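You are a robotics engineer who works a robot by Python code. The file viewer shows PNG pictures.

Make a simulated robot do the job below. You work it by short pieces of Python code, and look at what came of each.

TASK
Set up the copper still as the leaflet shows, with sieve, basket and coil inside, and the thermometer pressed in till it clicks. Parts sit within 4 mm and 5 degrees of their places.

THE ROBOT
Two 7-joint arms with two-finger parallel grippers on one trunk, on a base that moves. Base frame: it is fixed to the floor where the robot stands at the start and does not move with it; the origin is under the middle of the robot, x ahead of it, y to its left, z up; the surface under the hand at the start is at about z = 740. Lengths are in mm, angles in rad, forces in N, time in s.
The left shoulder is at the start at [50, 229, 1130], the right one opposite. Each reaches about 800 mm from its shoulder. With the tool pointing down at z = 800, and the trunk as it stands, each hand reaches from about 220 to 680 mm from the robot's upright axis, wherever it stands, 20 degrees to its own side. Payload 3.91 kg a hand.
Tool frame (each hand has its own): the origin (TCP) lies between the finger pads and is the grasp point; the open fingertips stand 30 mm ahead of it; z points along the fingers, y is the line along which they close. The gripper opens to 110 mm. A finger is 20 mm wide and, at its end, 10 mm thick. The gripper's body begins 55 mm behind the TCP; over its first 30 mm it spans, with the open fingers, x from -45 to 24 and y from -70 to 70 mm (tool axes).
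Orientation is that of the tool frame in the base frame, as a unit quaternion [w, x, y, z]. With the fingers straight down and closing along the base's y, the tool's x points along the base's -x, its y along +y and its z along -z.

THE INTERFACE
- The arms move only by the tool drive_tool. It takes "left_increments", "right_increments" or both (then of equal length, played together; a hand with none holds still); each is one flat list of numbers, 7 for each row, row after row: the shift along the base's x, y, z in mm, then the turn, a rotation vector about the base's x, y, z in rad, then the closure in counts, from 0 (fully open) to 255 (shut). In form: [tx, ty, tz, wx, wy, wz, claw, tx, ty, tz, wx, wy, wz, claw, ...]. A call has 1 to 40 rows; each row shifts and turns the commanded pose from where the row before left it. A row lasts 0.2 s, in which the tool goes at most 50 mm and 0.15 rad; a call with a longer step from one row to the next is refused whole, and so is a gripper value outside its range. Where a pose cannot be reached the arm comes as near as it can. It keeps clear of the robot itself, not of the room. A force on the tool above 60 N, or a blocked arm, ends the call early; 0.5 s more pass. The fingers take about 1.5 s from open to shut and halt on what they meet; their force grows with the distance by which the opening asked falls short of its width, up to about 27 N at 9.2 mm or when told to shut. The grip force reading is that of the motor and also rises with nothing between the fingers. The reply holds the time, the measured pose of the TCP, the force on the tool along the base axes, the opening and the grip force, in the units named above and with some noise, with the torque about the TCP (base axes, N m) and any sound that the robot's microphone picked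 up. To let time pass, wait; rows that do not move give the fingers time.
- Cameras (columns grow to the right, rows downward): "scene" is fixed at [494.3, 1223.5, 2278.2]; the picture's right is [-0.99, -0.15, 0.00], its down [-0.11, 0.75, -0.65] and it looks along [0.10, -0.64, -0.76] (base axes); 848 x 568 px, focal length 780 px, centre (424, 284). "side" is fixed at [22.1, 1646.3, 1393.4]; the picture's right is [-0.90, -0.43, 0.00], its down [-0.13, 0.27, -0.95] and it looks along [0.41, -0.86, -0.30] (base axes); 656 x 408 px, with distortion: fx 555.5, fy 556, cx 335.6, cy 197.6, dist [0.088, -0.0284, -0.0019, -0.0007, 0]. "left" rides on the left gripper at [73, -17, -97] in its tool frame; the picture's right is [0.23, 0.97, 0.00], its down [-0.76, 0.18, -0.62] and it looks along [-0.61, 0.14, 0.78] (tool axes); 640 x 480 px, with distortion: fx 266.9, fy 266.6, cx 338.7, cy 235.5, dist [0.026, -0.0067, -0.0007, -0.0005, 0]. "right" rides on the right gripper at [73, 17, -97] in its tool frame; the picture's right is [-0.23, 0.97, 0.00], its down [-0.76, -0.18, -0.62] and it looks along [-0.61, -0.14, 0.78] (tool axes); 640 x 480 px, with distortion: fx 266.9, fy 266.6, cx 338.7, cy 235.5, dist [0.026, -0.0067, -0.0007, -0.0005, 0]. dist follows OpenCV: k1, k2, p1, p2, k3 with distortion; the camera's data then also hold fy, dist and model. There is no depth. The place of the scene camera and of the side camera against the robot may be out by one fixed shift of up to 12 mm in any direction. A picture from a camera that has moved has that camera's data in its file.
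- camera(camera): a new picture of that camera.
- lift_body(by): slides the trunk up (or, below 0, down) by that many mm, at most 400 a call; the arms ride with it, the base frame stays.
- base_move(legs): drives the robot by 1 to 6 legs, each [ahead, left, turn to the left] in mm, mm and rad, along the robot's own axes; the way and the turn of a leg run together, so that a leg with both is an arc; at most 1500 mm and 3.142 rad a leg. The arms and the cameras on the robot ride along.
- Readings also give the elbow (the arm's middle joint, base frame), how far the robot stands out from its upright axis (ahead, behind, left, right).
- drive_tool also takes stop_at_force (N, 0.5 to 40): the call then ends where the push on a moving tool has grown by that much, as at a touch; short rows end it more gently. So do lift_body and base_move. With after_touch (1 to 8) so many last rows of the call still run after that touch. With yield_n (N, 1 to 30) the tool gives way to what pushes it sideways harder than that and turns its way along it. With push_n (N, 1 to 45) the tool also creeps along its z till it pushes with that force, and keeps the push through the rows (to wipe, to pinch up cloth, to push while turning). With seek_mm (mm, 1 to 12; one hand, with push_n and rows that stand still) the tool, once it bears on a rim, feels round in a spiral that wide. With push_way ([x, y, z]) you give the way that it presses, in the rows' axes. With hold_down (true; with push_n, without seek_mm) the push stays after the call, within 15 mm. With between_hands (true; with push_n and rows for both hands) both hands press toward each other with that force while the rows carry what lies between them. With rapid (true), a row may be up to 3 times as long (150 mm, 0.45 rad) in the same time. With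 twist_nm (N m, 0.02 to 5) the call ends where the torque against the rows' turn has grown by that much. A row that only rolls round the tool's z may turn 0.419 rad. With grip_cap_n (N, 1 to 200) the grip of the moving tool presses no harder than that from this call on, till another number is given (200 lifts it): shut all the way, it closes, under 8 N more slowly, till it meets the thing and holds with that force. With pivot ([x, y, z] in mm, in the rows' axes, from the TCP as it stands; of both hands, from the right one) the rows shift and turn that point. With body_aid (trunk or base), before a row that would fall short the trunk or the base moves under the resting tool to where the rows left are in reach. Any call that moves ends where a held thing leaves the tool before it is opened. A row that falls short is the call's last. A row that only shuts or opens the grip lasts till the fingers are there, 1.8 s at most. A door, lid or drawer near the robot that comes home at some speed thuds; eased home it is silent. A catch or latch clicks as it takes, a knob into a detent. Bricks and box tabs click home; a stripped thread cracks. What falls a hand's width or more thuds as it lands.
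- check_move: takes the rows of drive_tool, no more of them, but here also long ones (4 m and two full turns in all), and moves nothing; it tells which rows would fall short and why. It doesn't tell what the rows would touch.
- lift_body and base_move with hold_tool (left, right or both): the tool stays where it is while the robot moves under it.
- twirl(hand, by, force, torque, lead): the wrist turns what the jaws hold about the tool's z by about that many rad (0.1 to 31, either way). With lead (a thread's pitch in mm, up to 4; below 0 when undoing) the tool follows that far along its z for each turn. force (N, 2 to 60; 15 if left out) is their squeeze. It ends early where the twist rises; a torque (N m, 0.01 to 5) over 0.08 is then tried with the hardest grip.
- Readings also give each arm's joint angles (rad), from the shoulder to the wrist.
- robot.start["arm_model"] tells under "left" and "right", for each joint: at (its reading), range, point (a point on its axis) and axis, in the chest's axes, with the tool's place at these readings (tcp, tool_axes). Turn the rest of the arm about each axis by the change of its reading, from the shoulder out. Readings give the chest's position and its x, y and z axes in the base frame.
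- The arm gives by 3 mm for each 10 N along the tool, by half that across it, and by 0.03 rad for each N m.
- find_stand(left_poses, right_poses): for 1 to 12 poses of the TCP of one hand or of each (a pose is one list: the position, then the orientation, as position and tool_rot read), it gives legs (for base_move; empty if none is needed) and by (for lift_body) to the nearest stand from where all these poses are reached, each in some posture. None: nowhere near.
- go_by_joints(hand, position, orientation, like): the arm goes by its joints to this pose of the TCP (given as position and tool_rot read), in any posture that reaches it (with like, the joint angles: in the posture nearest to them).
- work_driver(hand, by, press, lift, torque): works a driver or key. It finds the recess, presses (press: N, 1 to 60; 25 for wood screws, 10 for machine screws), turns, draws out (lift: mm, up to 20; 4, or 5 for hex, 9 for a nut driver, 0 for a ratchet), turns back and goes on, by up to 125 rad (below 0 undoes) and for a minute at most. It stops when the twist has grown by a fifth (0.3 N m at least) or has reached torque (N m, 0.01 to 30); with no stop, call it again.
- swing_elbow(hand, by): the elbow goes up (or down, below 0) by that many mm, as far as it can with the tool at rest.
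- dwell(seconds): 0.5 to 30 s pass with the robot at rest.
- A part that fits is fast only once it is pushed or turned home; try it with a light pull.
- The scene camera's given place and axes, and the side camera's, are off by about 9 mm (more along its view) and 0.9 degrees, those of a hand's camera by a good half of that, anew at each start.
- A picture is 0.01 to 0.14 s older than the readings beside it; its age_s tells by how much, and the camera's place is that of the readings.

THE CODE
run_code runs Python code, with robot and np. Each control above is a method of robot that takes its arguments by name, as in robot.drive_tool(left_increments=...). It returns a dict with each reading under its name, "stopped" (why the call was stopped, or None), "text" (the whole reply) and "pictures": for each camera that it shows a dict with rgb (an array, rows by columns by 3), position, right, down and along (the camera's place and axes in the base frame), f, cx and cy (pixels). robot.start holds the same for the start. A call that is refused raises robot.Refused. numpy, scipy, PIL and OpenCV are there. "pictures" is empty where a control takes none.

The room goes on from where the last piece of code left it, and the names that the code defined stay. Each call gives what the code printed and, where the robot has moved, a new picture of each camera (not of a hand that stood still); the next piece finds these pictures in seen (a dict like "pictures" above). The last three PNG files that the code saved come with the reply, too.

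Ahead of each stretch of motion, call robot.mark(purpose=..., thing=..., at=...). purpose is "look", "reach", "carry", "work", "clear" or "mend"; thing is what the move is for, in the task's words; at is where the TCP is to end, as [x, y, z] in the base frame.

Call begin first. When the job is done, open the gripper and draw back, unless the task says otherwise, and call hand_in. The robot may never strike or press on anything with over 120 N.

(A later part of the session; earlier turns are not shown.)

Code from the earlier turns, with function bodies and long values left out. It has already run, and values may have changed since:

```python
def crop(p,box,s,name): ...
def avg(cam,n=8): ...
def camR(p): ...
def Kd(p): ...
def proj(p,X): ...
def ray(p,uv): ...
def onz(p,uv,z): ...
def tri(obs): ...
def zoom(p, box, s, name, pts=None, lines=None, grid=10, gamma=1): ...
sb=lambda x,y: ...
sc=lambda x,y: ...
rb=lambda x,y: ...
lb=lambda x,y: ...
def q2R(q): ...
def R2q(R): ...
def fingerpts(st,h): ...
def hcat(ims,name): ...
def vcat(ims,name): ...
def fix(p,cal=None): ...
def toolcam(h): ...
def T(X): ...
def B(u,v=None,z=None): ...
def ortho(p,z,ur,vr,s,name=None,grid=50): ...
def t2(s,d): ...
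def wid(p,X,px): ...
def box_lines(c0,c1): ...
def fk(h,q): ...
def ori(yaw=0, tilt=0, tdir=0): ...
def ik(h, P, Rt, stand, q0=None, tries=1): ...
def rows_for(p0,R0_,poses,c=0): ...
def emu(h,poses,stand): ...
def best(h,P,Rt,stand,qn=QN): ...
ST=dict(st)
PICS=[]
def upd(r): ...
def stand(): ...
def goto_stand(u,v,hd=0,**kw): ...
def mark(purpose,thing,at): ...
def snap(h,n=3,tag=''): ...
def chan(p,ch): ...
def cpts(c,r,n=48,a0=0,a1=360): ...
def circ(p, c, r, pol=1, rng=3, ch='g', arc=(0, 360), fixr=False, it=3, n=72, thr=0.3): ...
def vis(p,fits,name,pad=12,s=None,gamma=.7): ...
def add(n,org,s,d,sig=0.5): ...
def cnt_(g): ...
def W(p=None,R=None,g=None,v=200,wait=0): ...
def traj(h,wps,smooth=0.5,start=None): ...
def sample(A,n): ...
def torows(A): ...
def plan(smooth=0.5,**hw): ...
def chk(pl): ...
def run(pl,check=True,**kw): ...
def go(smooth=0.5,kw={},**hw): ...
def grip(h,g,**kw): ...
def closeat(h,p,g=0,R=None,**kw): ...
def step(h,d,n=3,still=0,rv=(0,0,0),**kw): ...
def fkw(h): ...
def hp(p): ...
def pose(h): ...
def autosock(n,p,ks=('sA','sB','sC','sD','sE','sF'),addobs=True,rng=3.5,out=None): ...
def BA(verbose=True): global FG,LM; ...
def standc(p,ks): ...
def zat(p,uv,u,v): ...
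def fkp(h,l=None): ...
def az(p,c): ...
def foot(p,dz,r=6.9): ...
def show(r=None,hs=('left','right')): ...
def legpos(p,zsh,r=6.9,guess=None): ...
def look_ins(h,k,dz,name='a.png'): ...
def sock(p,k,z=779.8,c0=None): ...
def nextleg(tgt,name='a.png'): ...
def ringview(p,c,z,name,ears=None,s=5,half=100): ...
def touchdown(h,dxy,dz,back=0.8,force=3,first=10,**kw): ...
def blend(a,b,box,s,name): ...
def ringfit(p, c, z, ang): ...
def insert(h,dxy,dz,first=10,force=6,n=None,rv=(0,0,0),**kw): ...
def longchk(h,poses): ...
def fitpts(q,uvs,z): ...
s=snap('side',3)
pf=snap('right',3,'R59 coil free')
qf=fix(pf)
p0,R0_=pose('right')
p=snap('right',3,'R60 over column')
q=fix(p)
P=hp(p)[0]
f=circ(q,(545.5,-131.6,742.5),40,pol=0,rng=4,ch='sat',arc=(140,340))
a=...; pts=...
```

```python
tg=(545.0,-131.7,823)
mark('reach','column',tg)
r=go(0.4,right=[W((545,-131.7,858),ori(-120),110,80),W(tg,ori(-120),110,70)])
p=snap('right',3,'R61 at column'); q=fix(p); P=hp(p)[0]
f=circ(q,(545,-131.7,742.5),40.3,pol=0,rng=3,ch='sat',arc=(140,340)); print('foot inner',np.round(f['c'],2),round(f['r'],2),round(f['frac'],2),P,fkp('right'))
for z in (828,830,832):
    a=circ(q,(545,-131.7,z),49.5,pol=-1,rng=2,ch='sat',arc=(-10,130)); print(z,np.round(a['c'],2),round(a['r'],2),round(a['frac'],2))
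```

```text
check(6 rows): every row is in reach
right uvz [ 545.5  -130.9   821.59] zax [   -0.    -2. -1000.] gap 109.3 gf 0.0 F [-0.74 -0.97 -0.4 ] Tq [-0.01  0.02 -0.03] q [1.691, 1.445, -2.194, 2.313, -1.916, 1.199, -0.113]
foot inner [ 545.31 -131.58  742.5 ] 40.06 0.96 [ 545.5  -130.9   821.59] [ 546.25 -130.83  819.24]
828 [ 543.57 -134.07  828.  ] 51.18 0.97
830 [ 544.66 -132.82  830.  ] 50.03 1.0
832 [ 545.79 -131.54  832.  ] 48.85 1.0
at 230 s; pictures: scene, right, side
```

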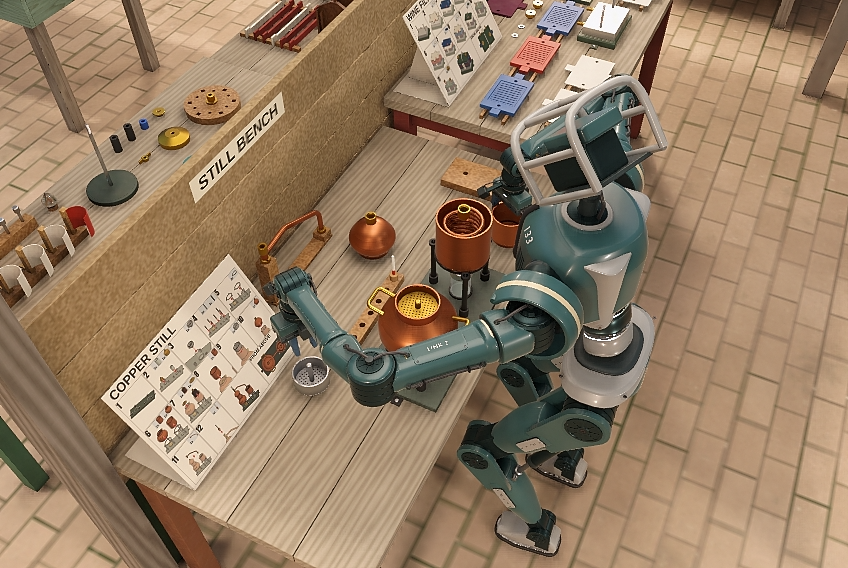

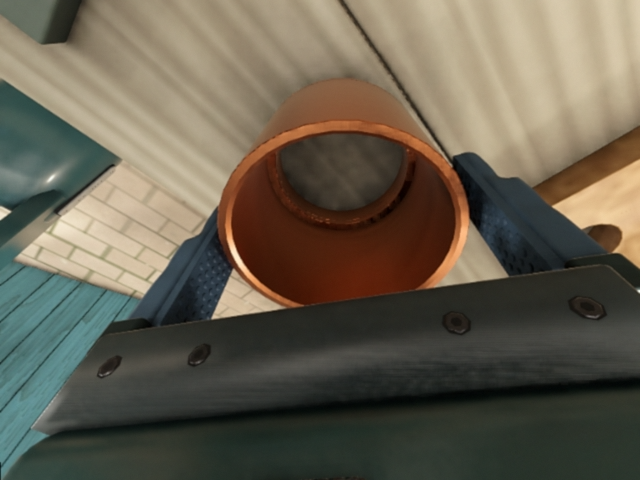

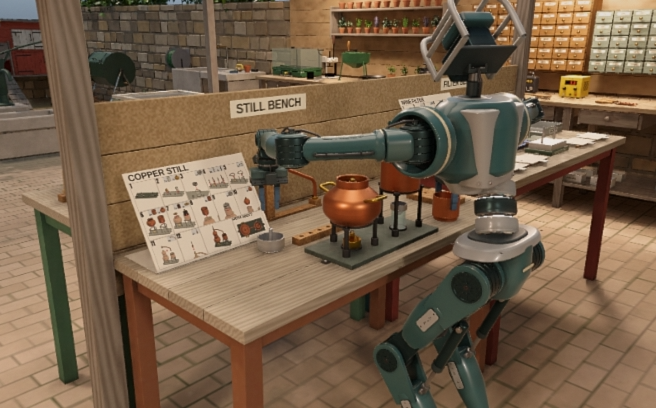

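```python
r=closeat('right',(545.3,-131.6,821.6))
pg=snap('right',3,'R62 column gripped'); PG=hp(pg)[0]; print(PG,fkp('right'))
mark('carry','column',(578.2,354.5,1074))
r=step('right',(0,0,24),n=3,still=2)
p=snap('right',3,'R63 column lifted'); q=fix(p); P=hp(p)[0]
f=circ(q,(P[0],P[1],P[2]-79),40.1,pol=0,rng=3,ch='sat',arc=(140,340)); print('foot inner',np.round(f['c']-P,2),round(f['r'],2),round(f['frac'],2),P,fkp('right'))
blend(pg,p,(200,50,500,310),3.6,'r.png')
```

```text
right uvz [ 545.97 -133.58  821.08] zax [    2.    -3. -1000.] gap 98.3 gf 26.6 F [ 0.72 -1.24  0.7 ] Tq [ 0.05 -0.08 -0.01] q [1.691, 1.45, -2.192, 2.313, -1.916, 1.199, -0.12]
[ 545.97 -133.58  821.08] [ 546.33 -131.75  819.66]
right uvz [ 545.52 -132.79  846.13] zax [   -1.    -2. -1000.] gap 98.3 gf 27.9 F [-1.02 -0.75 -3.1 ] Tq [ 0.    0.   -0.01] q [1.735, 1.491, -2.14, 2.347, -1.855, 1.278, -0.148]
{'left_mean force': [-0.06, -0.23, -0.05], 'right_mean force': [-0.13, 0.33, -2.6]}
foot inner [  0.34   0.41 -79.  ] 40.26 0.99 [ 545.52 -132.79  846.13] [ 546.33 -133.04  843.87]
at 233 s; pictures: scene, right, side, r.png
```

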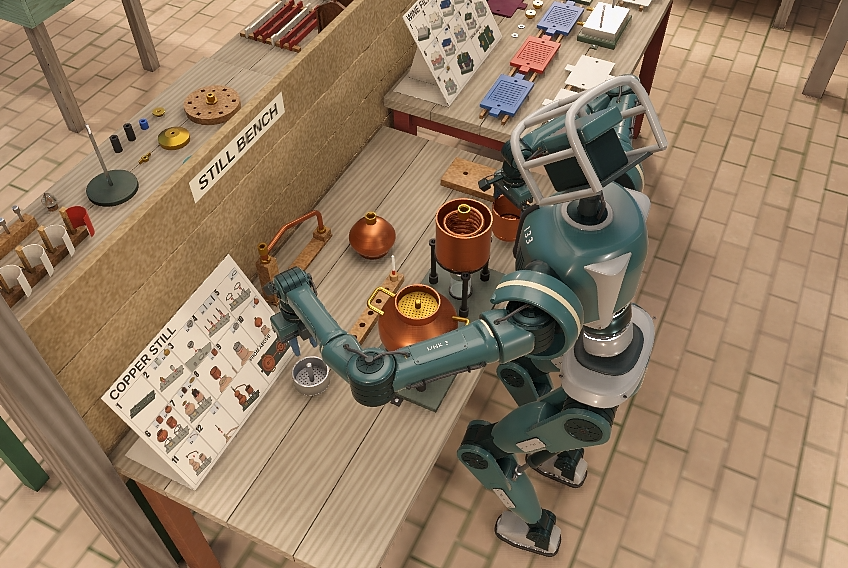

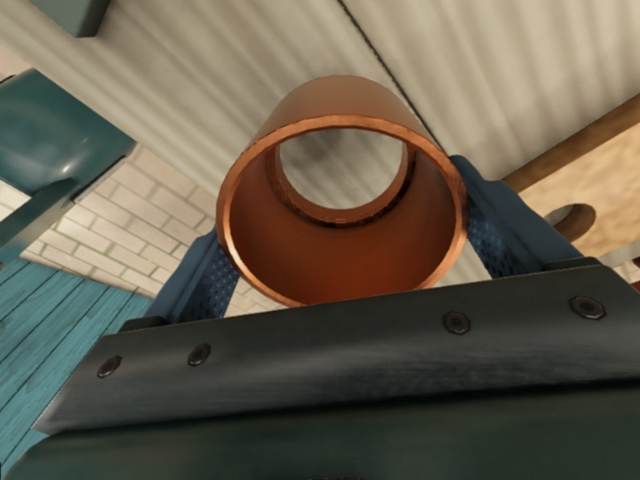

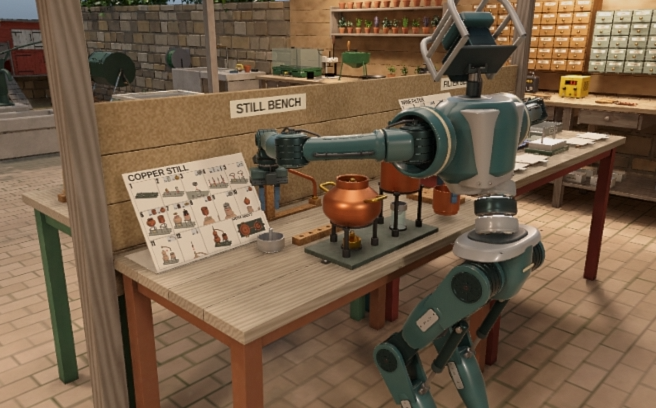

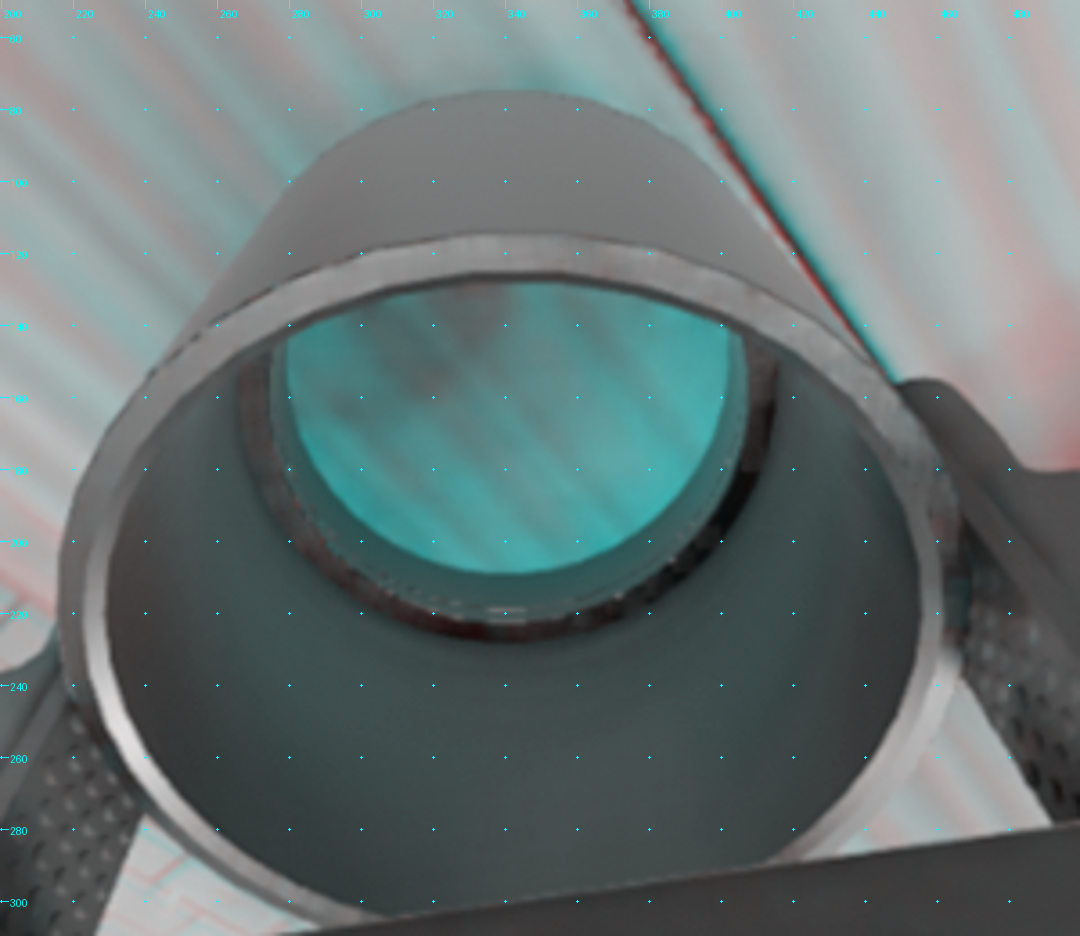

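```python
r=go(0.5,right=[W((548,-125,980),ori(-120),0,190),W((566,-30,1146),ori(-120),0,210),W((578,215,1150),ori(-120),0,220),W((578.2,345,1118),ori(-120),0,180),W((578.2,354.2,1098),ori(-120),0,100),W((578.2,354.2,1072),ori(-120),0,80)])
p=snap('right',3,'R64 column over pot'); q=fix(p); P,Rr=hp(p)
f=circ(q,(P[0],P[1],P[2]-79),40.1,pol=0,rng=2,ch='g',arc=(140,340)); print('foot inner',np.round(f['c'],2),round(f['r'],2),round(f['frac'],2),P,P+Rr[:,2]*79,fkp('right'))
zoom(p,(200,30,500,310),3.6,'r.png',grid=20)
```

```text
check(23 rows): every row is in reach
right uvz [ 579.29  354.04 1071.25] zax [    1.    -4. -1000.] gap 98.0 gf 26.6 F [-0.53  0.67 -2.7 ] Tq [0.03 0.01 0.  ] q [2.131, -0.232, -1.679, 1.4, -0.988, 1.45, 0.524]
foot inner [580.34 354.39 992.25] 39.56 0.58 [ 579.29  354.04 1071.25] [579.39 353.74 992.25] [ 580.54  353.36 1070.15]
at 238 s; pictures: scene, right, side, r.png
```

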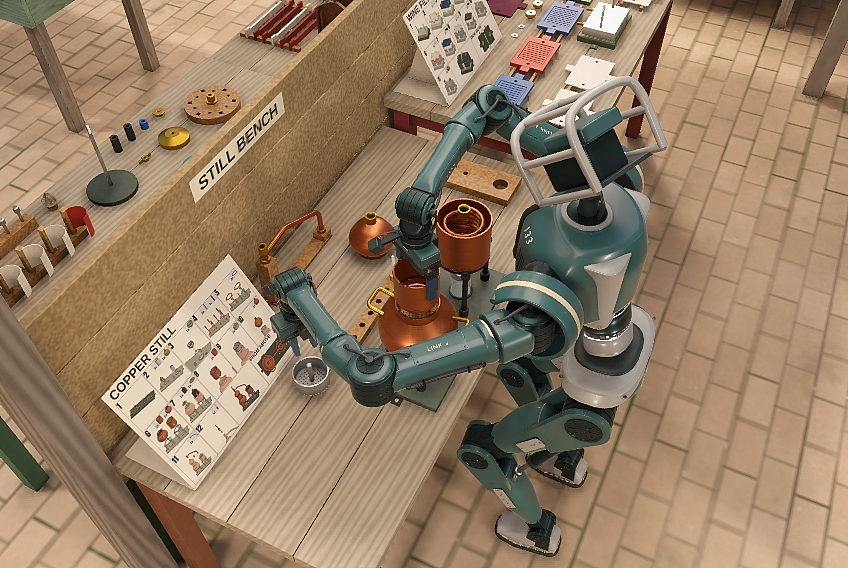

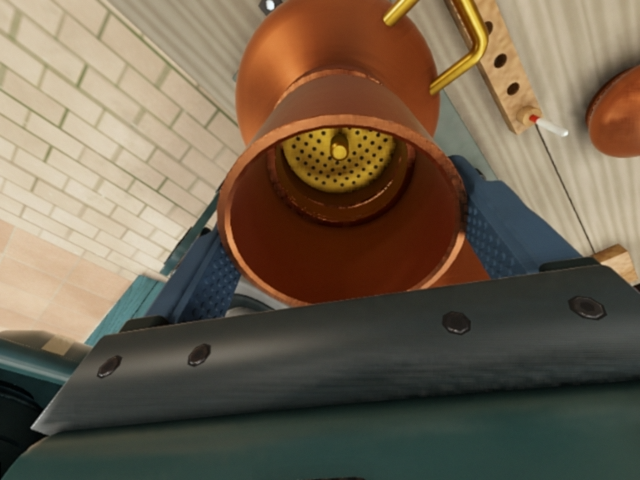

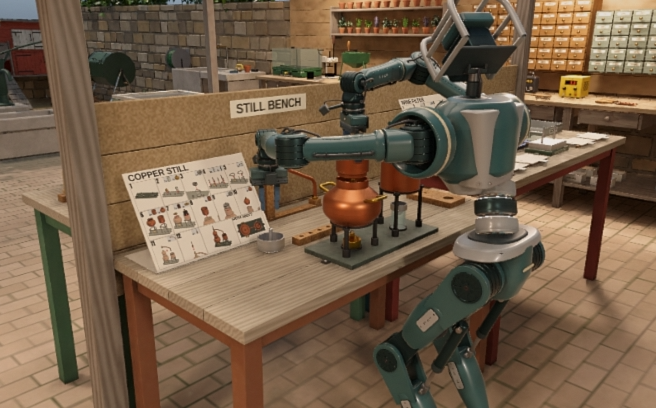

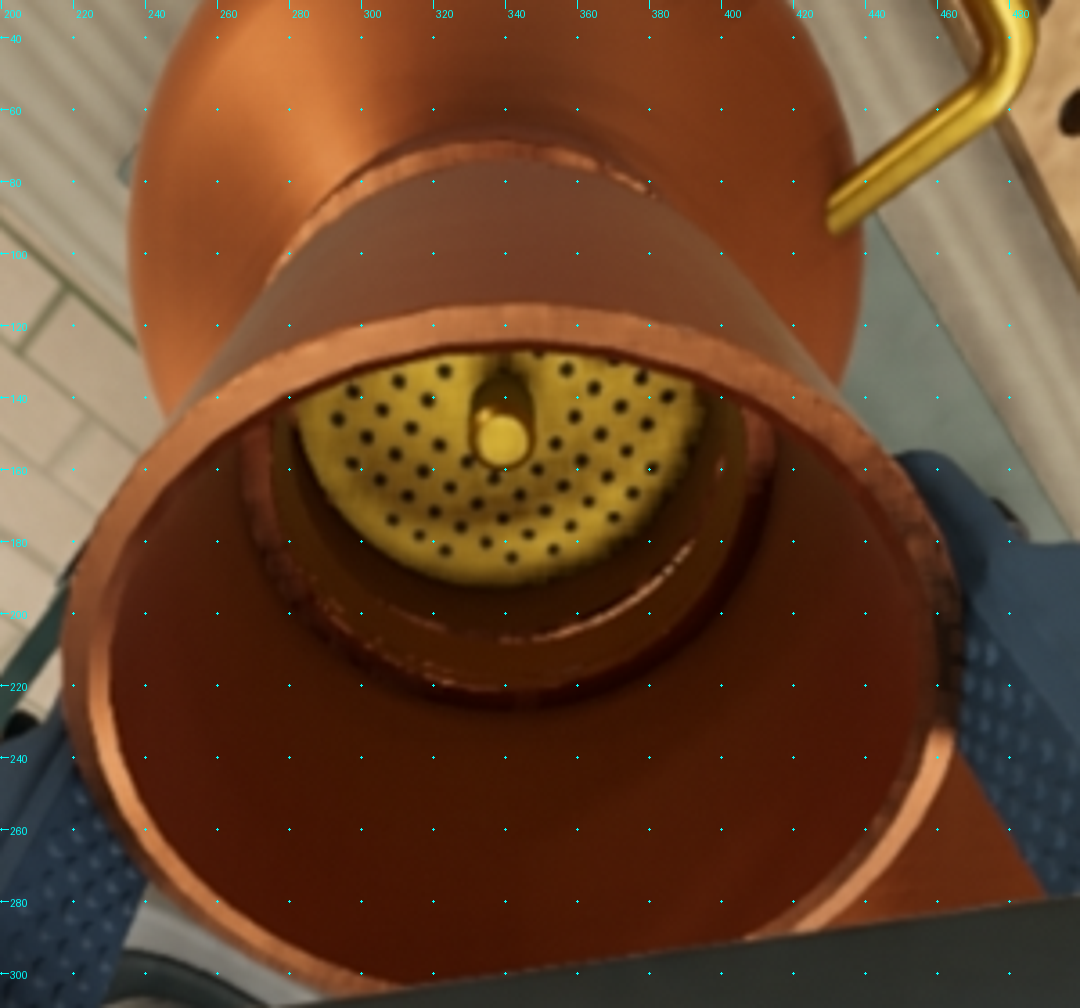

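```python
p64=p
a=circ(q,(578,354.3,978.5),49.5,pol=-1,rng=2.5,ch='g',arc=(5,110),fixr=True); print('rim',np.round(a['c'],2),a['r'],a['frac'])
print('knob',T(onz(q,[339.2,152],976.5)))
pf_=[x for x in PICS if x['tag'].startswith('R52')][0]; qf=fix(pf_)
a2=circ(qf,(578,354.3,978.5),49.5,pol=-1,rng=2.5,ch='g',arc=(-30,150)); print('earlier rim',np.round(a2['c'],2),a2['r'],'knob',T(onz(qf,[190+450/3-.5,40+517/3-.5],976.5)))
s_=circ(q,(578.6,353.8,959.5),43.3,pol=0,rng=2.5,ch='g',arc=(160,320),fixr=True); print('sieve',np.round(s_['c'],2))
s2=circ(qf,(578.6,353.8,959.5),43.3,pol=0,rng=2.5,ch='g',arc=(0,360),fixr=True); print('earlier sieve',np.round(s2['c'],2))
blend(PICS[-2],p,(200,50,500,310),3.6,'r.png')
```

```text
rim [577.42 354.91 978.5 ] 49.5 0.875
knob [577.86 353.28 976.5 ]
earlier rim [578.31 355.75 978.5 ] 49.533433455229925 knob [578.86 354.62 976.5 ]
sieve [578.17 355.62 959.5 ]
earlier sieve [578.78 354.59 959.5 ]
at 238 s; pictures: r.png
```

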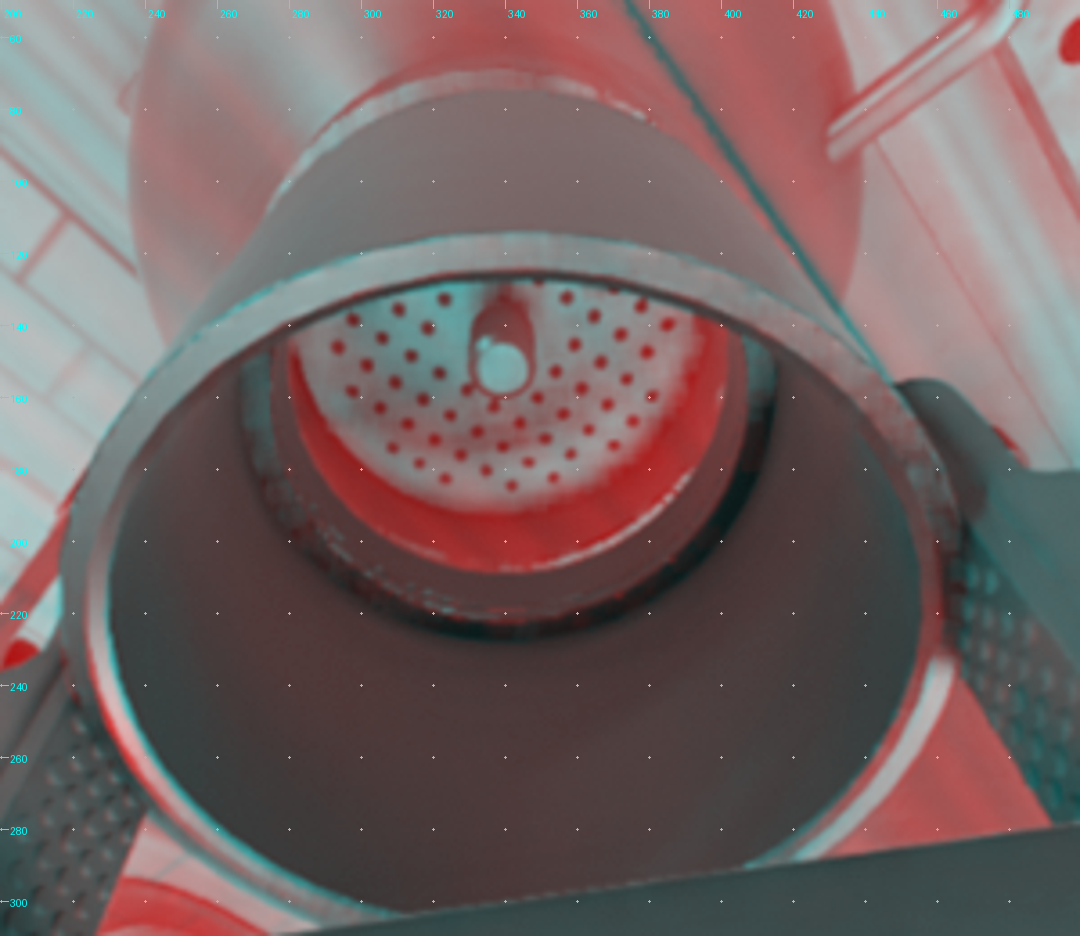

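```python
mark('carry','column',(576.9,354.3,1045))
r=insert('right',(-2.4,0.3),38,first=8,force=7)
p=snap('right',3,'R65 column down'); q=fix(p); P,Rr=hp(p)
blend(p64,p,(200,30,500,310),3.6,'r.png')
s=snap('side',3); zoom(s,(310,130,410,250),8,'s.png',grid=0)
```

```text
STOPPED: stopped in row 9 (right hand): the force on the tool changed by as much as was asked; the 
right uvz [ 575.98  355.31 1047.48] zax [    1.    -2. -1000.] gap 98.0 gf 27.0 F [ 0.38  0.12 -2.2 ] Tq [ 0.02  0.02 -0.06] q [2.114, -0.243, -1.723, 1.438, -1.002, 1.389, 0.543]
travel 24.4 fk [ 577.1   354.17 1045.71]
at 240 s; pictures: scene, right, side, r.png, s.png
```

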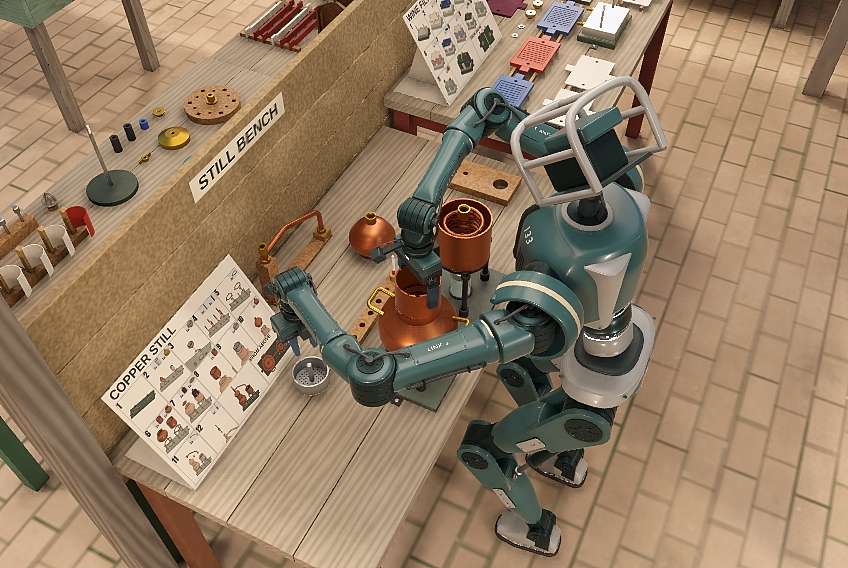

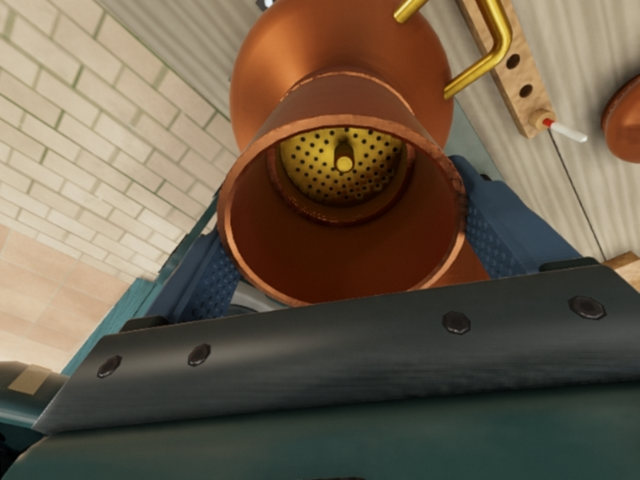

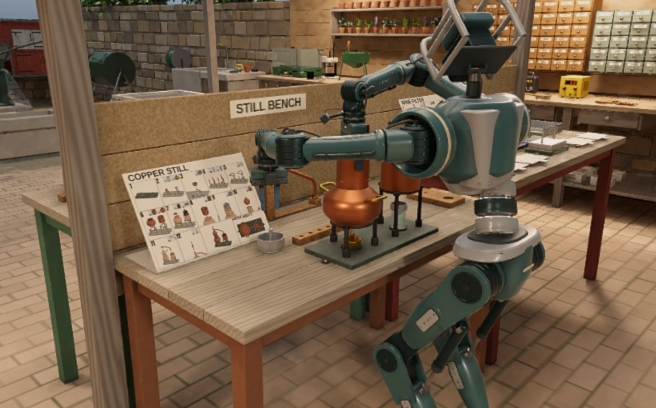

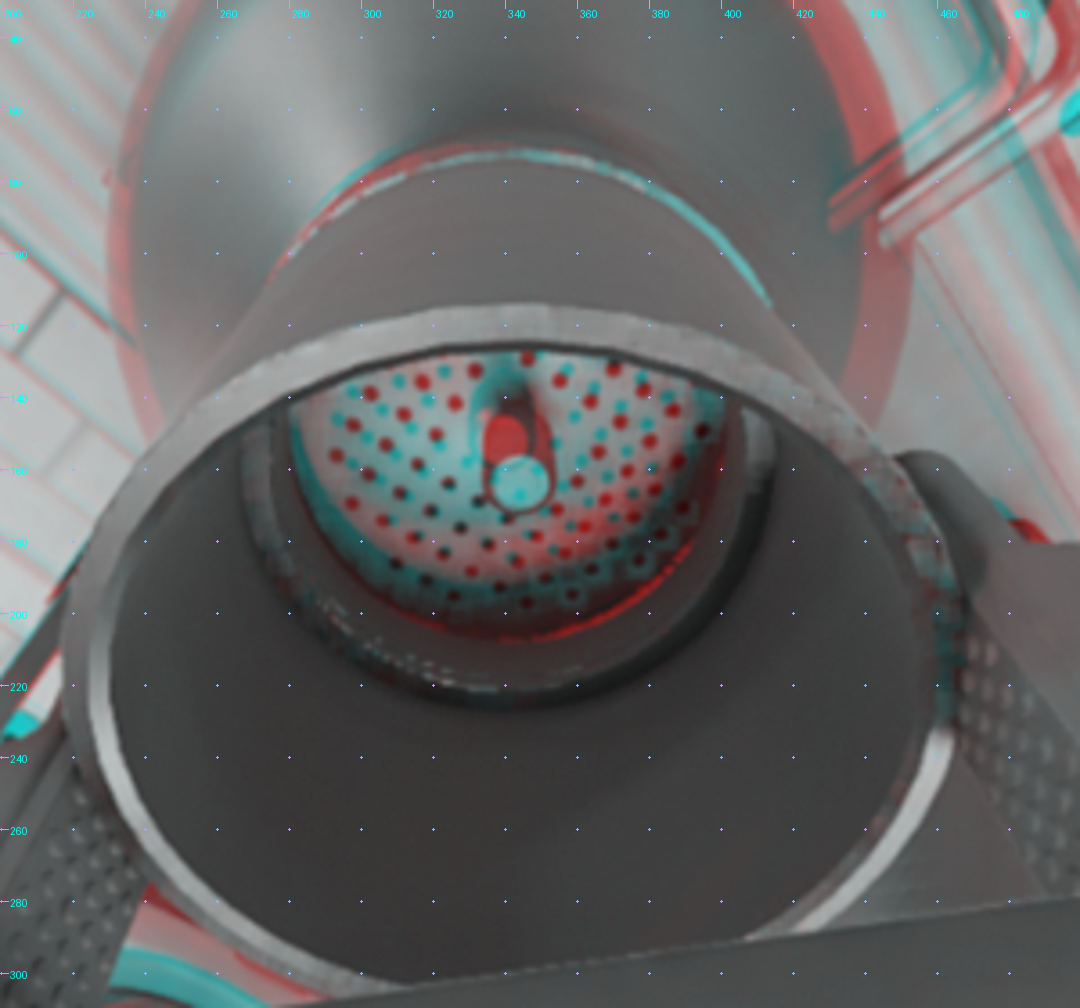

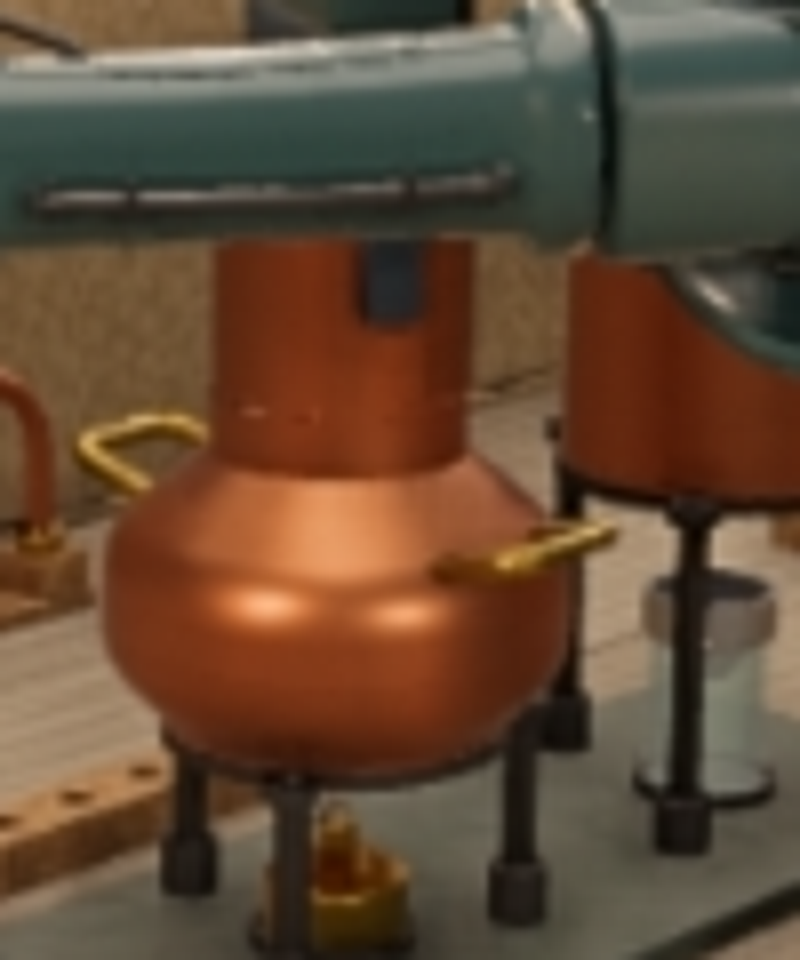

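```python
pl=snap('left',3,'L over basket'); ql=fix(pl); print(hp(pl)[0])
for z in (776,778,780):
    a=circ(ql,(783.9,506.1,z),43,pol=-1,rng=3,ch='g'); print(z,np.round(a['c'],2),round(a['r'],2),round(a['frac'],2))
print('knob',T(onz(ql,[344.7,147.3],804.6)))
zoom(pl,(280,55,410,195),7,'l.png',grid=10)
for yw in (-120,-150):
    longchk('right',[((576,355,1105),ori(-120)),((857,69,915),ori(yw)),((857,69,873),ori(yw)),((857,69,930),ori(yw)),((640,300,1230),ori(yw)),((578,354.5,1230),ori(yw)),((578,354.5,1170),ori(yw))])
    for P_ in ((857,69,873),(578,354.5,1230),(578,354.5,1170)):
        e,qq,el=best('right',P_,ori(yw),(259.6,191.5,0,1130)); print('  ',e,np.round(qq,2),el)
for P_ in ((784,506,812),(578,354.5,1150),(578,354.5,1052)):
    e,qq,el=best('left',P_,ori(150),(259.6,191.5,0,1130)); print(' L ',e,np.round(qq,2),el)
```

```text
[782.92 507.28 900.16]
776 [782.22 506.44 776.  ] 43.36 0.94
778 [782.85 506.31 778.  ] 42.97 0.94
780 [783.48 506.15 780.  ] 42.57 0.94
knob [782.86 506.19 804.6 ]
every row is in reach
   0.0 [ 1.51  0.27 -1.7   0.94 -1.53  1.42 -0.37] [ 613. -101. 1108.]
   0.0 [ 2.41 -0.3  -1.6   0.98 -0.74  1.77  0.31] [ 503.   73. 1346.]
   0.0 [ 2.31 -0.25 -1.6   1.19 -0.83  1.63  0.41] [ 529.   60. 1327.]
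every row is in reach
   0.0 [ 1.51  0.27 -1.7   0.94 -1.53  1.42  0.15] [ 613. -101. 1108.]
   0.0 [ 2.41 -0.3  -1.6   0.98 -0.74  1.77  0.83] [ 503.   73. 1346.]
   0.0 [ 2.31 -0.25 -1.6   1.19 -0.83  1.63  0.93] [ 529.   60. 1328.]
 L  0.0 [ 1.33  0.84 -1.61  1.36 -1.68  1.32  0.02] [ 525.  638. 1077.]
 L  0.0 [ 2.32  0.81 -1.67  2.07 -0.91  1.72  0.75] [ 478.  632. 1283.]
 L  0.0 [ 2.09  0.87 -1.71  2.25 -1.15  1.57  0.84] [ 498.  644. 1235.]
at 240 s; pictures: scene, side, l.png
```

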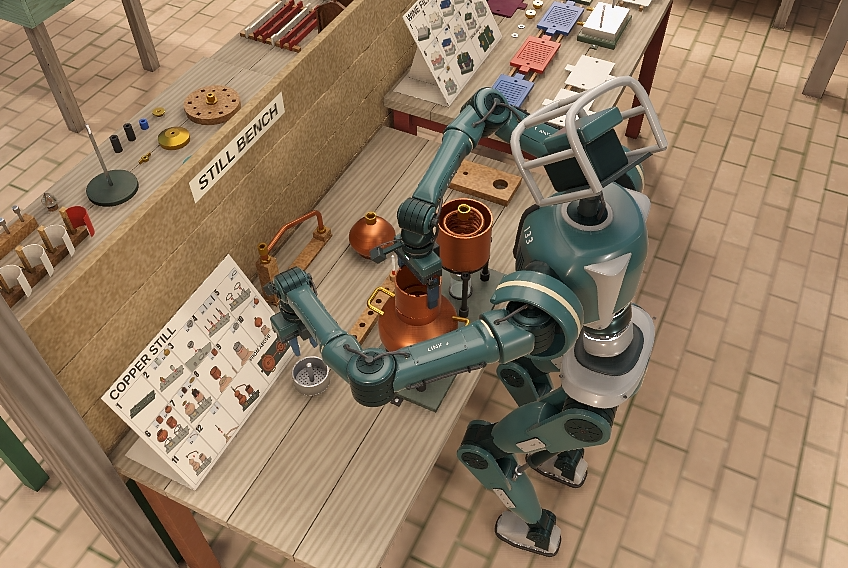

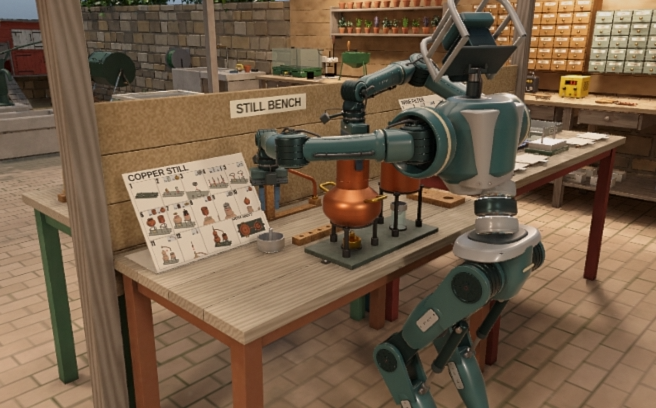

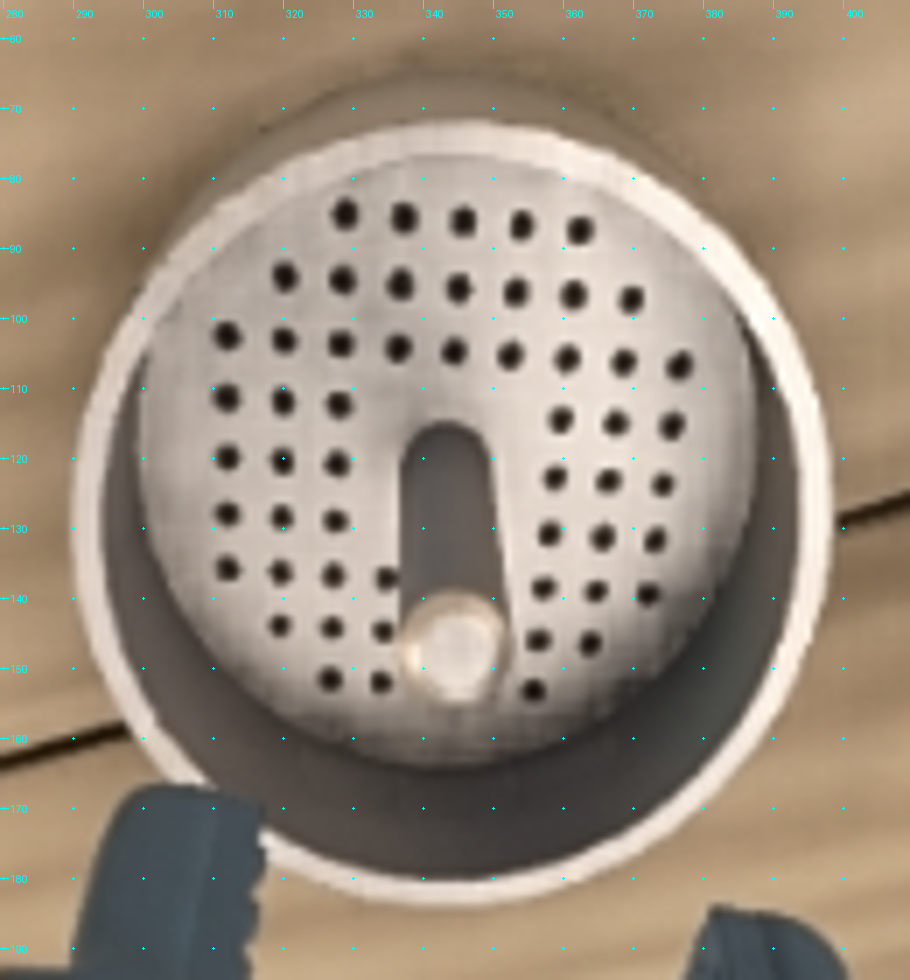

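```python
print('chest',T(ST['chest position']),ST['trunk travel left (down, up)'],ST['stands out'])
for h,yaws in (('left',(270,90)),('right',(-90,))):
  for yw in yaws:
    for zc in (1130,1200):
      for t in (20,25,30,35,40,45):
        Rr=ori(yw,t,0); out=[]
        for tube in ((1002,270,906),(1002,270,960),(578,291,1225),(578,291,1190)):
            P_=np.array(tube)-Rr[:,2]*12
            e,qq,el=best(h,P_,Rr,(259.6,191.5,0,zc)); out.append((e,np.round(qq,2),el))
        print(h,yw,zc,t,[o[0] for o in out],out[0][1],out[0][2],out[2][1],out[2][2])
```

```text
chest [ 259.56  192.18 1129.9 ] [-351.0, 152.0] [624.0, 295.0, 517.0, 295.0]
left 270 1130 20 [np.float64(23.4), np.float64(22.6), np.float64(0.0), np.float64(0.0)] [ 1.51 -0.17 -1.56  0.13 -1.72  1.1   1.9 ] [ 611.  348. 1111.] [ 2.64  0.6  -1.7   1.97 -0.91  1.61  2.91] [ 440.  579. 1363.]
left 270 1130 25 [np.float64(11.9), np.float64(10.8), np.float64(0.0), np.float64(0.0)] [ 1.5  -0.18 -1.55  0.13 -1.76  1.05  1.92] [ 610.  346. 1108.] [ 2.64  0.61 -1.67  2.02 -0.98  1.6   2.96] [ 437.  583. 1362.]
left 270 1130 30 [np.float64(0.7), np.float64(0.1), np.float64(0.0), np.float64(0.0)] [ 1.49 -0.17 -1.57  0.15 -1.79  1.    1.96] [ 610.  347. 1105.] [ 2.72  0.62 -1.72  2.08 -1.02  1.53  2.98] [ 420.  585. 1370.]
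left 270 1130 35 [np.float64(0.0), np.float64(0.0), np.float64(0.0), np.float64(3.8)] [ 1.48  0.01 -1.61  0.54 -1.94  0.96  2.23] [ 618.  404. 1101.] [ 2.86  0.61 -1.83  2.14 -1.03  1.42  2.98] [ 389.  583. 1383.]
left 270 1130 40 [np.float64(0.0), np.float64(0.0), np.float64(4.0), np.float64(14.5)] [ 1.46  0.09 -1.6   0.7  -2.1   0.92  2.38] [ 618.  427. 1095.] [ 2.95  0.61 -1.9   2.19 -1.05  1.34  2.98] [ 367.  581. 1389.]
left 270 1130 45 [np.float64(0.0), np.float64(0.0), np.float64(13.9), np.float64(25.0)] [ 1.42  0.14 -1.57  0.82 -2.27  0.9   2.51] [ 616.  443. 1085.] [ 2.95  0.63 -1.89  2.22 -1.12  1.33  2.98] [ 366.  588. 1386.]
left 270 1200 20 [np.float64(29.8), np.float64(24.3), np.float64(0.0), np.float64(0.0)] [ 1.42 -0.17 -1.99  0.13 -1.32  0.95  1.92] [ 607.  349. 1146.] [ 2.68  0.61 -1.87  2.17 -0.97  1.39  2.98] [ 434.  582. 1435.]
left 270 1200 25 [np.float64(18.9), np.float64(12.9), np.float64(0.0), np.float64(0.0)] [ 1.38 -0.17 -1.54  0.13 -1.82  0.92  1.94] [ 606.  348. 1143.] [ 2.82  0.58 -1.98  2.22 -0.97  1.27  2.98] [ 403.  574. 1453.]
left 270 1200 30 [np.float64(8.5), np.float64(1.9), np.float64(1.8), np.float64(10.5)] [ 1.36 -0.18 -1.53  0.13 -1.88  0.86  1.98] [ 605.  346. 1139.] [ 2.95  0.54 -2.08  2.28 -0.98  1.15  2.98] [ 372.  565. 1468.]
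left 270 1200 35 [np.float64(0.0), np.float64(0.0), np.float64(13.4), np.float64(23.0)] [ 1.36 -0.11 -1.63  0.28 -1.91  0.81  2.13] [ 609.  367. 1135.] [ 2.95  0.56 -2.06  2.3  -1.04  1.15  2.98] [ 371.  571. 1465.]
left 270 1200 40 [np.float64(0.0), np.float64(0.0), np.float64(24.9), np.float64(35.3)] [ 1.35  0.01 -1.64  0.54 -2.12  0.78  2.37] [ 612.  403. 1130.] [ 2.95  0.59 -2.05  2.33 -1.1   1.14  2.98] [ 370.  578. 1461.]
left 270 1200 45 [np.float64(0.0), np.float64(0.0), np.float64(36.1), np.float64(47.3)] [ 1.32  0.07 -1.61  0.67 -2.32  0.76  2.53] [ 610.  422. 1121.] [ 2.95  0.62 -2.04  2.36 -1.16  1.14  2.98] [ 369.  587. 1455.]
left 90 1130 20 [np.float64(23.4), np.float64(22.6), np.float64(0.0), np.float64(0.0)] [ 1.51 -0.17 -1.55  0.13 -1.73  1.1  -1.24] [ 611.  348. 1111.] [ 2.49  0.6  -1.52  1.97 -0.99  1.72 -0.15] [ 471.  580. 1342.]
left 90 1130 25 [np.float64(11.9), np.float64(10.8), np.float64(0.0), np.float64(0.0)] [ 1.5  -0.18 -1.55  0.13 -1.76  1.05 -1.22] [ 610.  346. 1108.] [ 2.49  0.62 -1.49  2.02 -1.06  1.71 -0.11] [ 469.  583. 1341.]
left 90 1130 30 [np.float64(0.7), np.float64(0.1), np.float64(0.0), np.float64(0.0)] [ 1.49 -0.17 -1.57  0.15 -1.79  1.   -1.18] [ 610.  347. 1105.] [ 2.5   0.62 -1.47  2.08 -1.12  1.69 -0.07] [ 466.  586. 1341.]
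left 90 1130 35 [np.float64(0.0), np.float64(0.0), np.float64(0.0), np.float64(0.0)] [ 1.49  0.01 -1.65  0.54 -1.91  0.95 -0.91] [ 619.  403. 1104.] [ 2.5   0.63 -1.45  2.14 -1.19  1.68 -0.03] [ 464.  588. 1341.]
left 90 1130 40 [np.float64(0.0), np.float64(0.0), np.float64(0.0), np.float64(0.0)] [ 1.49  0.08 -1.7   0.7  -2.02  0.89 -0.74] [ 619.  427. 1103.] [ 2.51  0.64 -1.44  2.2  -1.25  1.68  0.02] [ 462.  589. 1342.]
left 90 1130 45 [np.float64(0.0), np.float64(0.0), np.float64(0.0), np.float64(0.0)] [ 1.5   0.13 -1.75  0.82 -2.14  0.84 -0.58] [ 618.  442. 1103.] [ 2.51  0.64 -1.43  2.25 -1.32  1.67  0.06] [ 460.  590. 1343.]
left 90 1200 20 [np.float64(29.8), np.float64(24.3), np.float64(0.0), np.float64(0.0)] [ 1.39 -0.17 -1.49  0.13 -1.83  0.98 -1.23] [ 607.  349. 1146.] [ 2.37  0.64 -1.54  2.17 -1.11  1.61 -0.03] [ 491.  590. 1387.]
left 90 1200 25 [np.float64(18.9), np.float64(12.9), np.float64(0.0), np.float64(0.0)] [ 1.38 -0.17 -1.54  0.13 -1.82  0.92 -1.2 ] [ 606.  348. 1143.] [ 2.38  0.65 -1.53  2.22 -1.17  1.6   0.02] [ 489.  591. 1388.]
left 90 1200 30 [np.float64(8.5), np.float64(1.9), np.float64(0.0), np.float64(0.0)] [ 1.37 -0.18 -1.59  0.13 -1.82  0.86 -1.16] [ 605.  346. 1139.] [ 2.39  0.65 -1.51  2.28 -1.24  1.59  0.07] [ 486.  591. 1390.]
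left 90 1200 35 [np.float64(0.1), np.float64(0.0), np.float64(0.0), np.float64(0.0)] [ 1.36 -0.11 -1.64  0.29 -1.9   0.81 -1.01] [ 609.  367. 1135.] [ 2.4   0.64 -1.5   2.34 -1.31  1.59  0.13] [ 484.  591. 1392.]
left 90 1200 40 [np.float64(0.0), np.float64(0.0), np.float64(0.0), np.float64(0.0)] [ 1.37  0.01 -1.72  0.54 -2.05  0.76 -0.76] [ 613.  403. 1135.] [ 2.41  0.64 -1.5   2.39 -1.38  1.59  0.19] [ 482.  589. 1395.]
left 90 1200 45 [np.float64(0.0), np.float64(0.0), np.float64(0.0), np.float64(6.1)] [ 1.37  0.06 -1.78  0.67 -2.2   0.71 -0.56] [ 613.  420. 1135.] [ 2.43  0.63 -1.5   2.44 -1.45  1.6   0.25] [ 481.  587. 1399.]
right -90 1130 20 [np.float64(64.7), np.float64(63.3), np.float64(0.0), np.float64(0.0)] [ 1.49 -0.38 -1.56  0.14 -1.83  1.   -1.  ] [ 589.   96. 1107.] [ 2.49 -0.03 -1.53  1.48 -1.    1.64 -0.03] [ 496.   -7. 1377.]
right -90 1130 25 [np.float64(54.7), np.float64(52.9), np.float64(0.0), np.float64(0.0)] [ 1.48 -0.38 -1.57  0.16 -1.88  0.96 -0.95] [ 589.   96. 1104.] [ 2.5  -0.03 -1.51  1.53 -1.07  1.63  0.02] [ 493.   -8. 1379.]
right -90 1130 30 [np.float64(45.2), np.float64(43.0), np.float64(0.0), np.float64(0.0)] [ 1.46 -0.38 -1.57  0.18 -1.95  0.91 -0.9 ] [ 588.   96. 1100.] [ 2.52 -0.03 -1.5   1.58 -1.15  1.62  0.07] [ 489.   -9. 1382.]
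right -90 1130 35 [np.float64(36.3), np.float64(33.5), np.float64(0.0), np.float64(0.0)] [ 1.45 -0.38 -1.57  0.2  -2.04  0.87 -0.84] [ 588.   96. 1096.] [ 2.53 -0.03 -1.5   1.64 -1.22  1.61  0.11] [ 486.   -9. 1384.]
right -90 1130 40 [np.float64(28.0), np.float64(24.6), np.float64(0.0), np.float64(0.0)] [ 1.43 -0.38 -1.57  0.22 -2.13  0.83 -0.77] [ 587.   96. 1091.] [ 2.55 -0.03 -1.49  1.69 -1.29  1.61  0.17] [ 482.   -8. 1387.]
right -90 1130 45 [np.float64(20.5), np.float64(16.4), np.float64(0.0), np.float64(0.0)] [ 1.41 -0.38 -1.57  0.23 -2.25  0.79 -0.69] [ 586.   96. 1086.] [ 2.56 -0.04 -1.49  1.74 -1.36  1.61  0.22] [ 478.   -6. 1389.]
right -90 1200 20 [np.float64(71.8), np.float64(65.8), np.float64(0.0), np.float64(0.0)] [ 1.36 -0.38 -1.41  0.13 -2.04  0.9  -0.98] [ 584.   96. 1144.] [ 2.38 -0.03 -1.56  1.66 -1.11  1.53  0.11] [ 523.   -9. 1424.]
right -90 1200 25 [np.float64(62.4), np.float64(55.9), np.float64(0.0), np.float64(0.0)] [ 1.36 -0.38 -1.56  0.14 -1.96  0.84 -0.93] [ 584.   96. 1141.] [ 2.4  -0.03 -1.55  1.71 -1.18  1.52  0.17] [ 519.   -8. 1428.]
right -90 1200 30 [np.float64(53.6), np.float64(46.6), np.float64(0.0), np.float64(0.0)] [ 1.34 -0.38 -1.57  0.16 -2.04  0.8  -0.87] [ 583.   96. 1137.] [ 2.42 -0.04 -1.55  1.76 -1.25  1.52  0.22] [ 514.   -6. 1431.]
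right -90 1200 35 [np.float64(45.5), np.float64(37.8), np.float64(0.0), np.float64(0.0)] [ 1.33 -0.38 -1.57  0.17 -2.13  0.75 -0.8 ] [ 582.   96. 1132.] [ 2.43 -0.05 -1.55  1.81 -1.32  1.52  0.28] [ 510.   -3. 1435.]
right -90 1200 40 [np.float64(38.2), np.float64(29.7), np.float64(0.0), np.float64(0.0)] [ 1.31 -0.38 -1.57  0.19 -2.24  0.71 -0.72] [ 580.   96. 1127.] [ 2.45 -0.06 -1.55  1.85 -1.39  1.53  0.34] [ 505.    2. 1438.]
right -90 1200 45 [np.float64(31.8), np.float64(22.5), np.float64(0.0), np.float64(0.0)] [ 1.29 -0.38 -1.57  0.2  -2.36  0.67 -0.62] [ 579.   96. 1122.] [ 2.47 -0.08 -1.55  1.89 -1.46  1.54  0.4 ] [ 500.    7. 1442.]
at 240 s; pictures: none, as the robot has not moved
```

```python
mark('clear','column',(576,355,1100))
grip('right',110)
pf=snap('right',3,'R66 column free')
p0,R0_=pose('right')
mark('reach','basket',(782.85,506.25,809))
r=go(0.5,right=[W((p0[0],p0[1],1104),ori(-120),110,120),W((680,260,1108),ori(-112),90,200),W((850,76,1000),ori(-92),48,220),W((857,69,935),ori(-90),46,130)],
     left=[W(None,None,None,100,1.2),W((782.85,506.25,850),ori(150),30,110),W((782.85,506.25,809),ori(150),28,70)])
pl=snap('left',3,'L at basket'); ql=fix(pl); PL=hp(pl)[0]
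a=circ(ql,(782.85,506.25,778),43,pol=-1,rng=3,ch='g',arc=(260,400)); print('basket',np.round(a['c'],2),round(a['r'],2),round(a['frac'],2),PL,fkp('left'))
zoom(pl,(220,60,480,300),4,'l.png',grid=20)
p=snap('right',3,'R67 over head'); q=fix(p); P=hp(p)[0]
for z in (863,865,867):
    a=circ(q,(857,69,z),14.5,pol=-1,rng=4,ch='g'); print('head socket',np.round(a['c'],2),round(a['r'],2),round(a['frac'],2))
blend([x for x in PICS if x['tag'].startswith('R65')][0],pf,(200,30,500,310),3,'r0.png')
```

```text
right uvz [ 576.13  355.38 1047.49] zax [    0.    -2. -1000.] gap 109.9 gf 0.0 F [-0.69  0.83 -0.7 ] Tq [-0.03  0.02  0.  ] q [2.114, -0.243, -1.723, 1.438, -1.002, 1.389, 0.543]
{'left_mean force': [0.02, 0.39, -0.16], 'right_mean force': [0.05, -0.09, -0.71]}
check(18 rows): every row is in reach
right uvz [856.62  66.75 935.49] zax [   -1.     2. -1000.] gap 47.4 gf 0.2 F [-0.25  0.13 -0.3 ] Tq [0.01 0.   0.  ] q [1.691, 0.278, -1.859, 0.976, -1.326, 1.428, -0.901]
left uvz [783.87 506.84 808.79] zax [    0.     1. -1000.] gap 27.9 gf 0.1 F [ 0.25 -0.76  0.9 ] Tq [ 0.03 -0.02  0.02] q [1.353, 0.829, -1.651, 1.351, -1.665, 1.306, 0.017]
basket [783.42 507.09 778.  ] 43.06 0.97 [783.87 506.84 808.79] [785.   506.14 808.89]
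head socket [859.38  64.25 863.  ] 14.47 1.0
head socket [859.53  65.1  865.  ] 14.3 1.0
head socket [859.67  65.96 867.  ] 14.12 1.0
at 245 s; pictures: scene, right, left, side, l.png, r0.png
```

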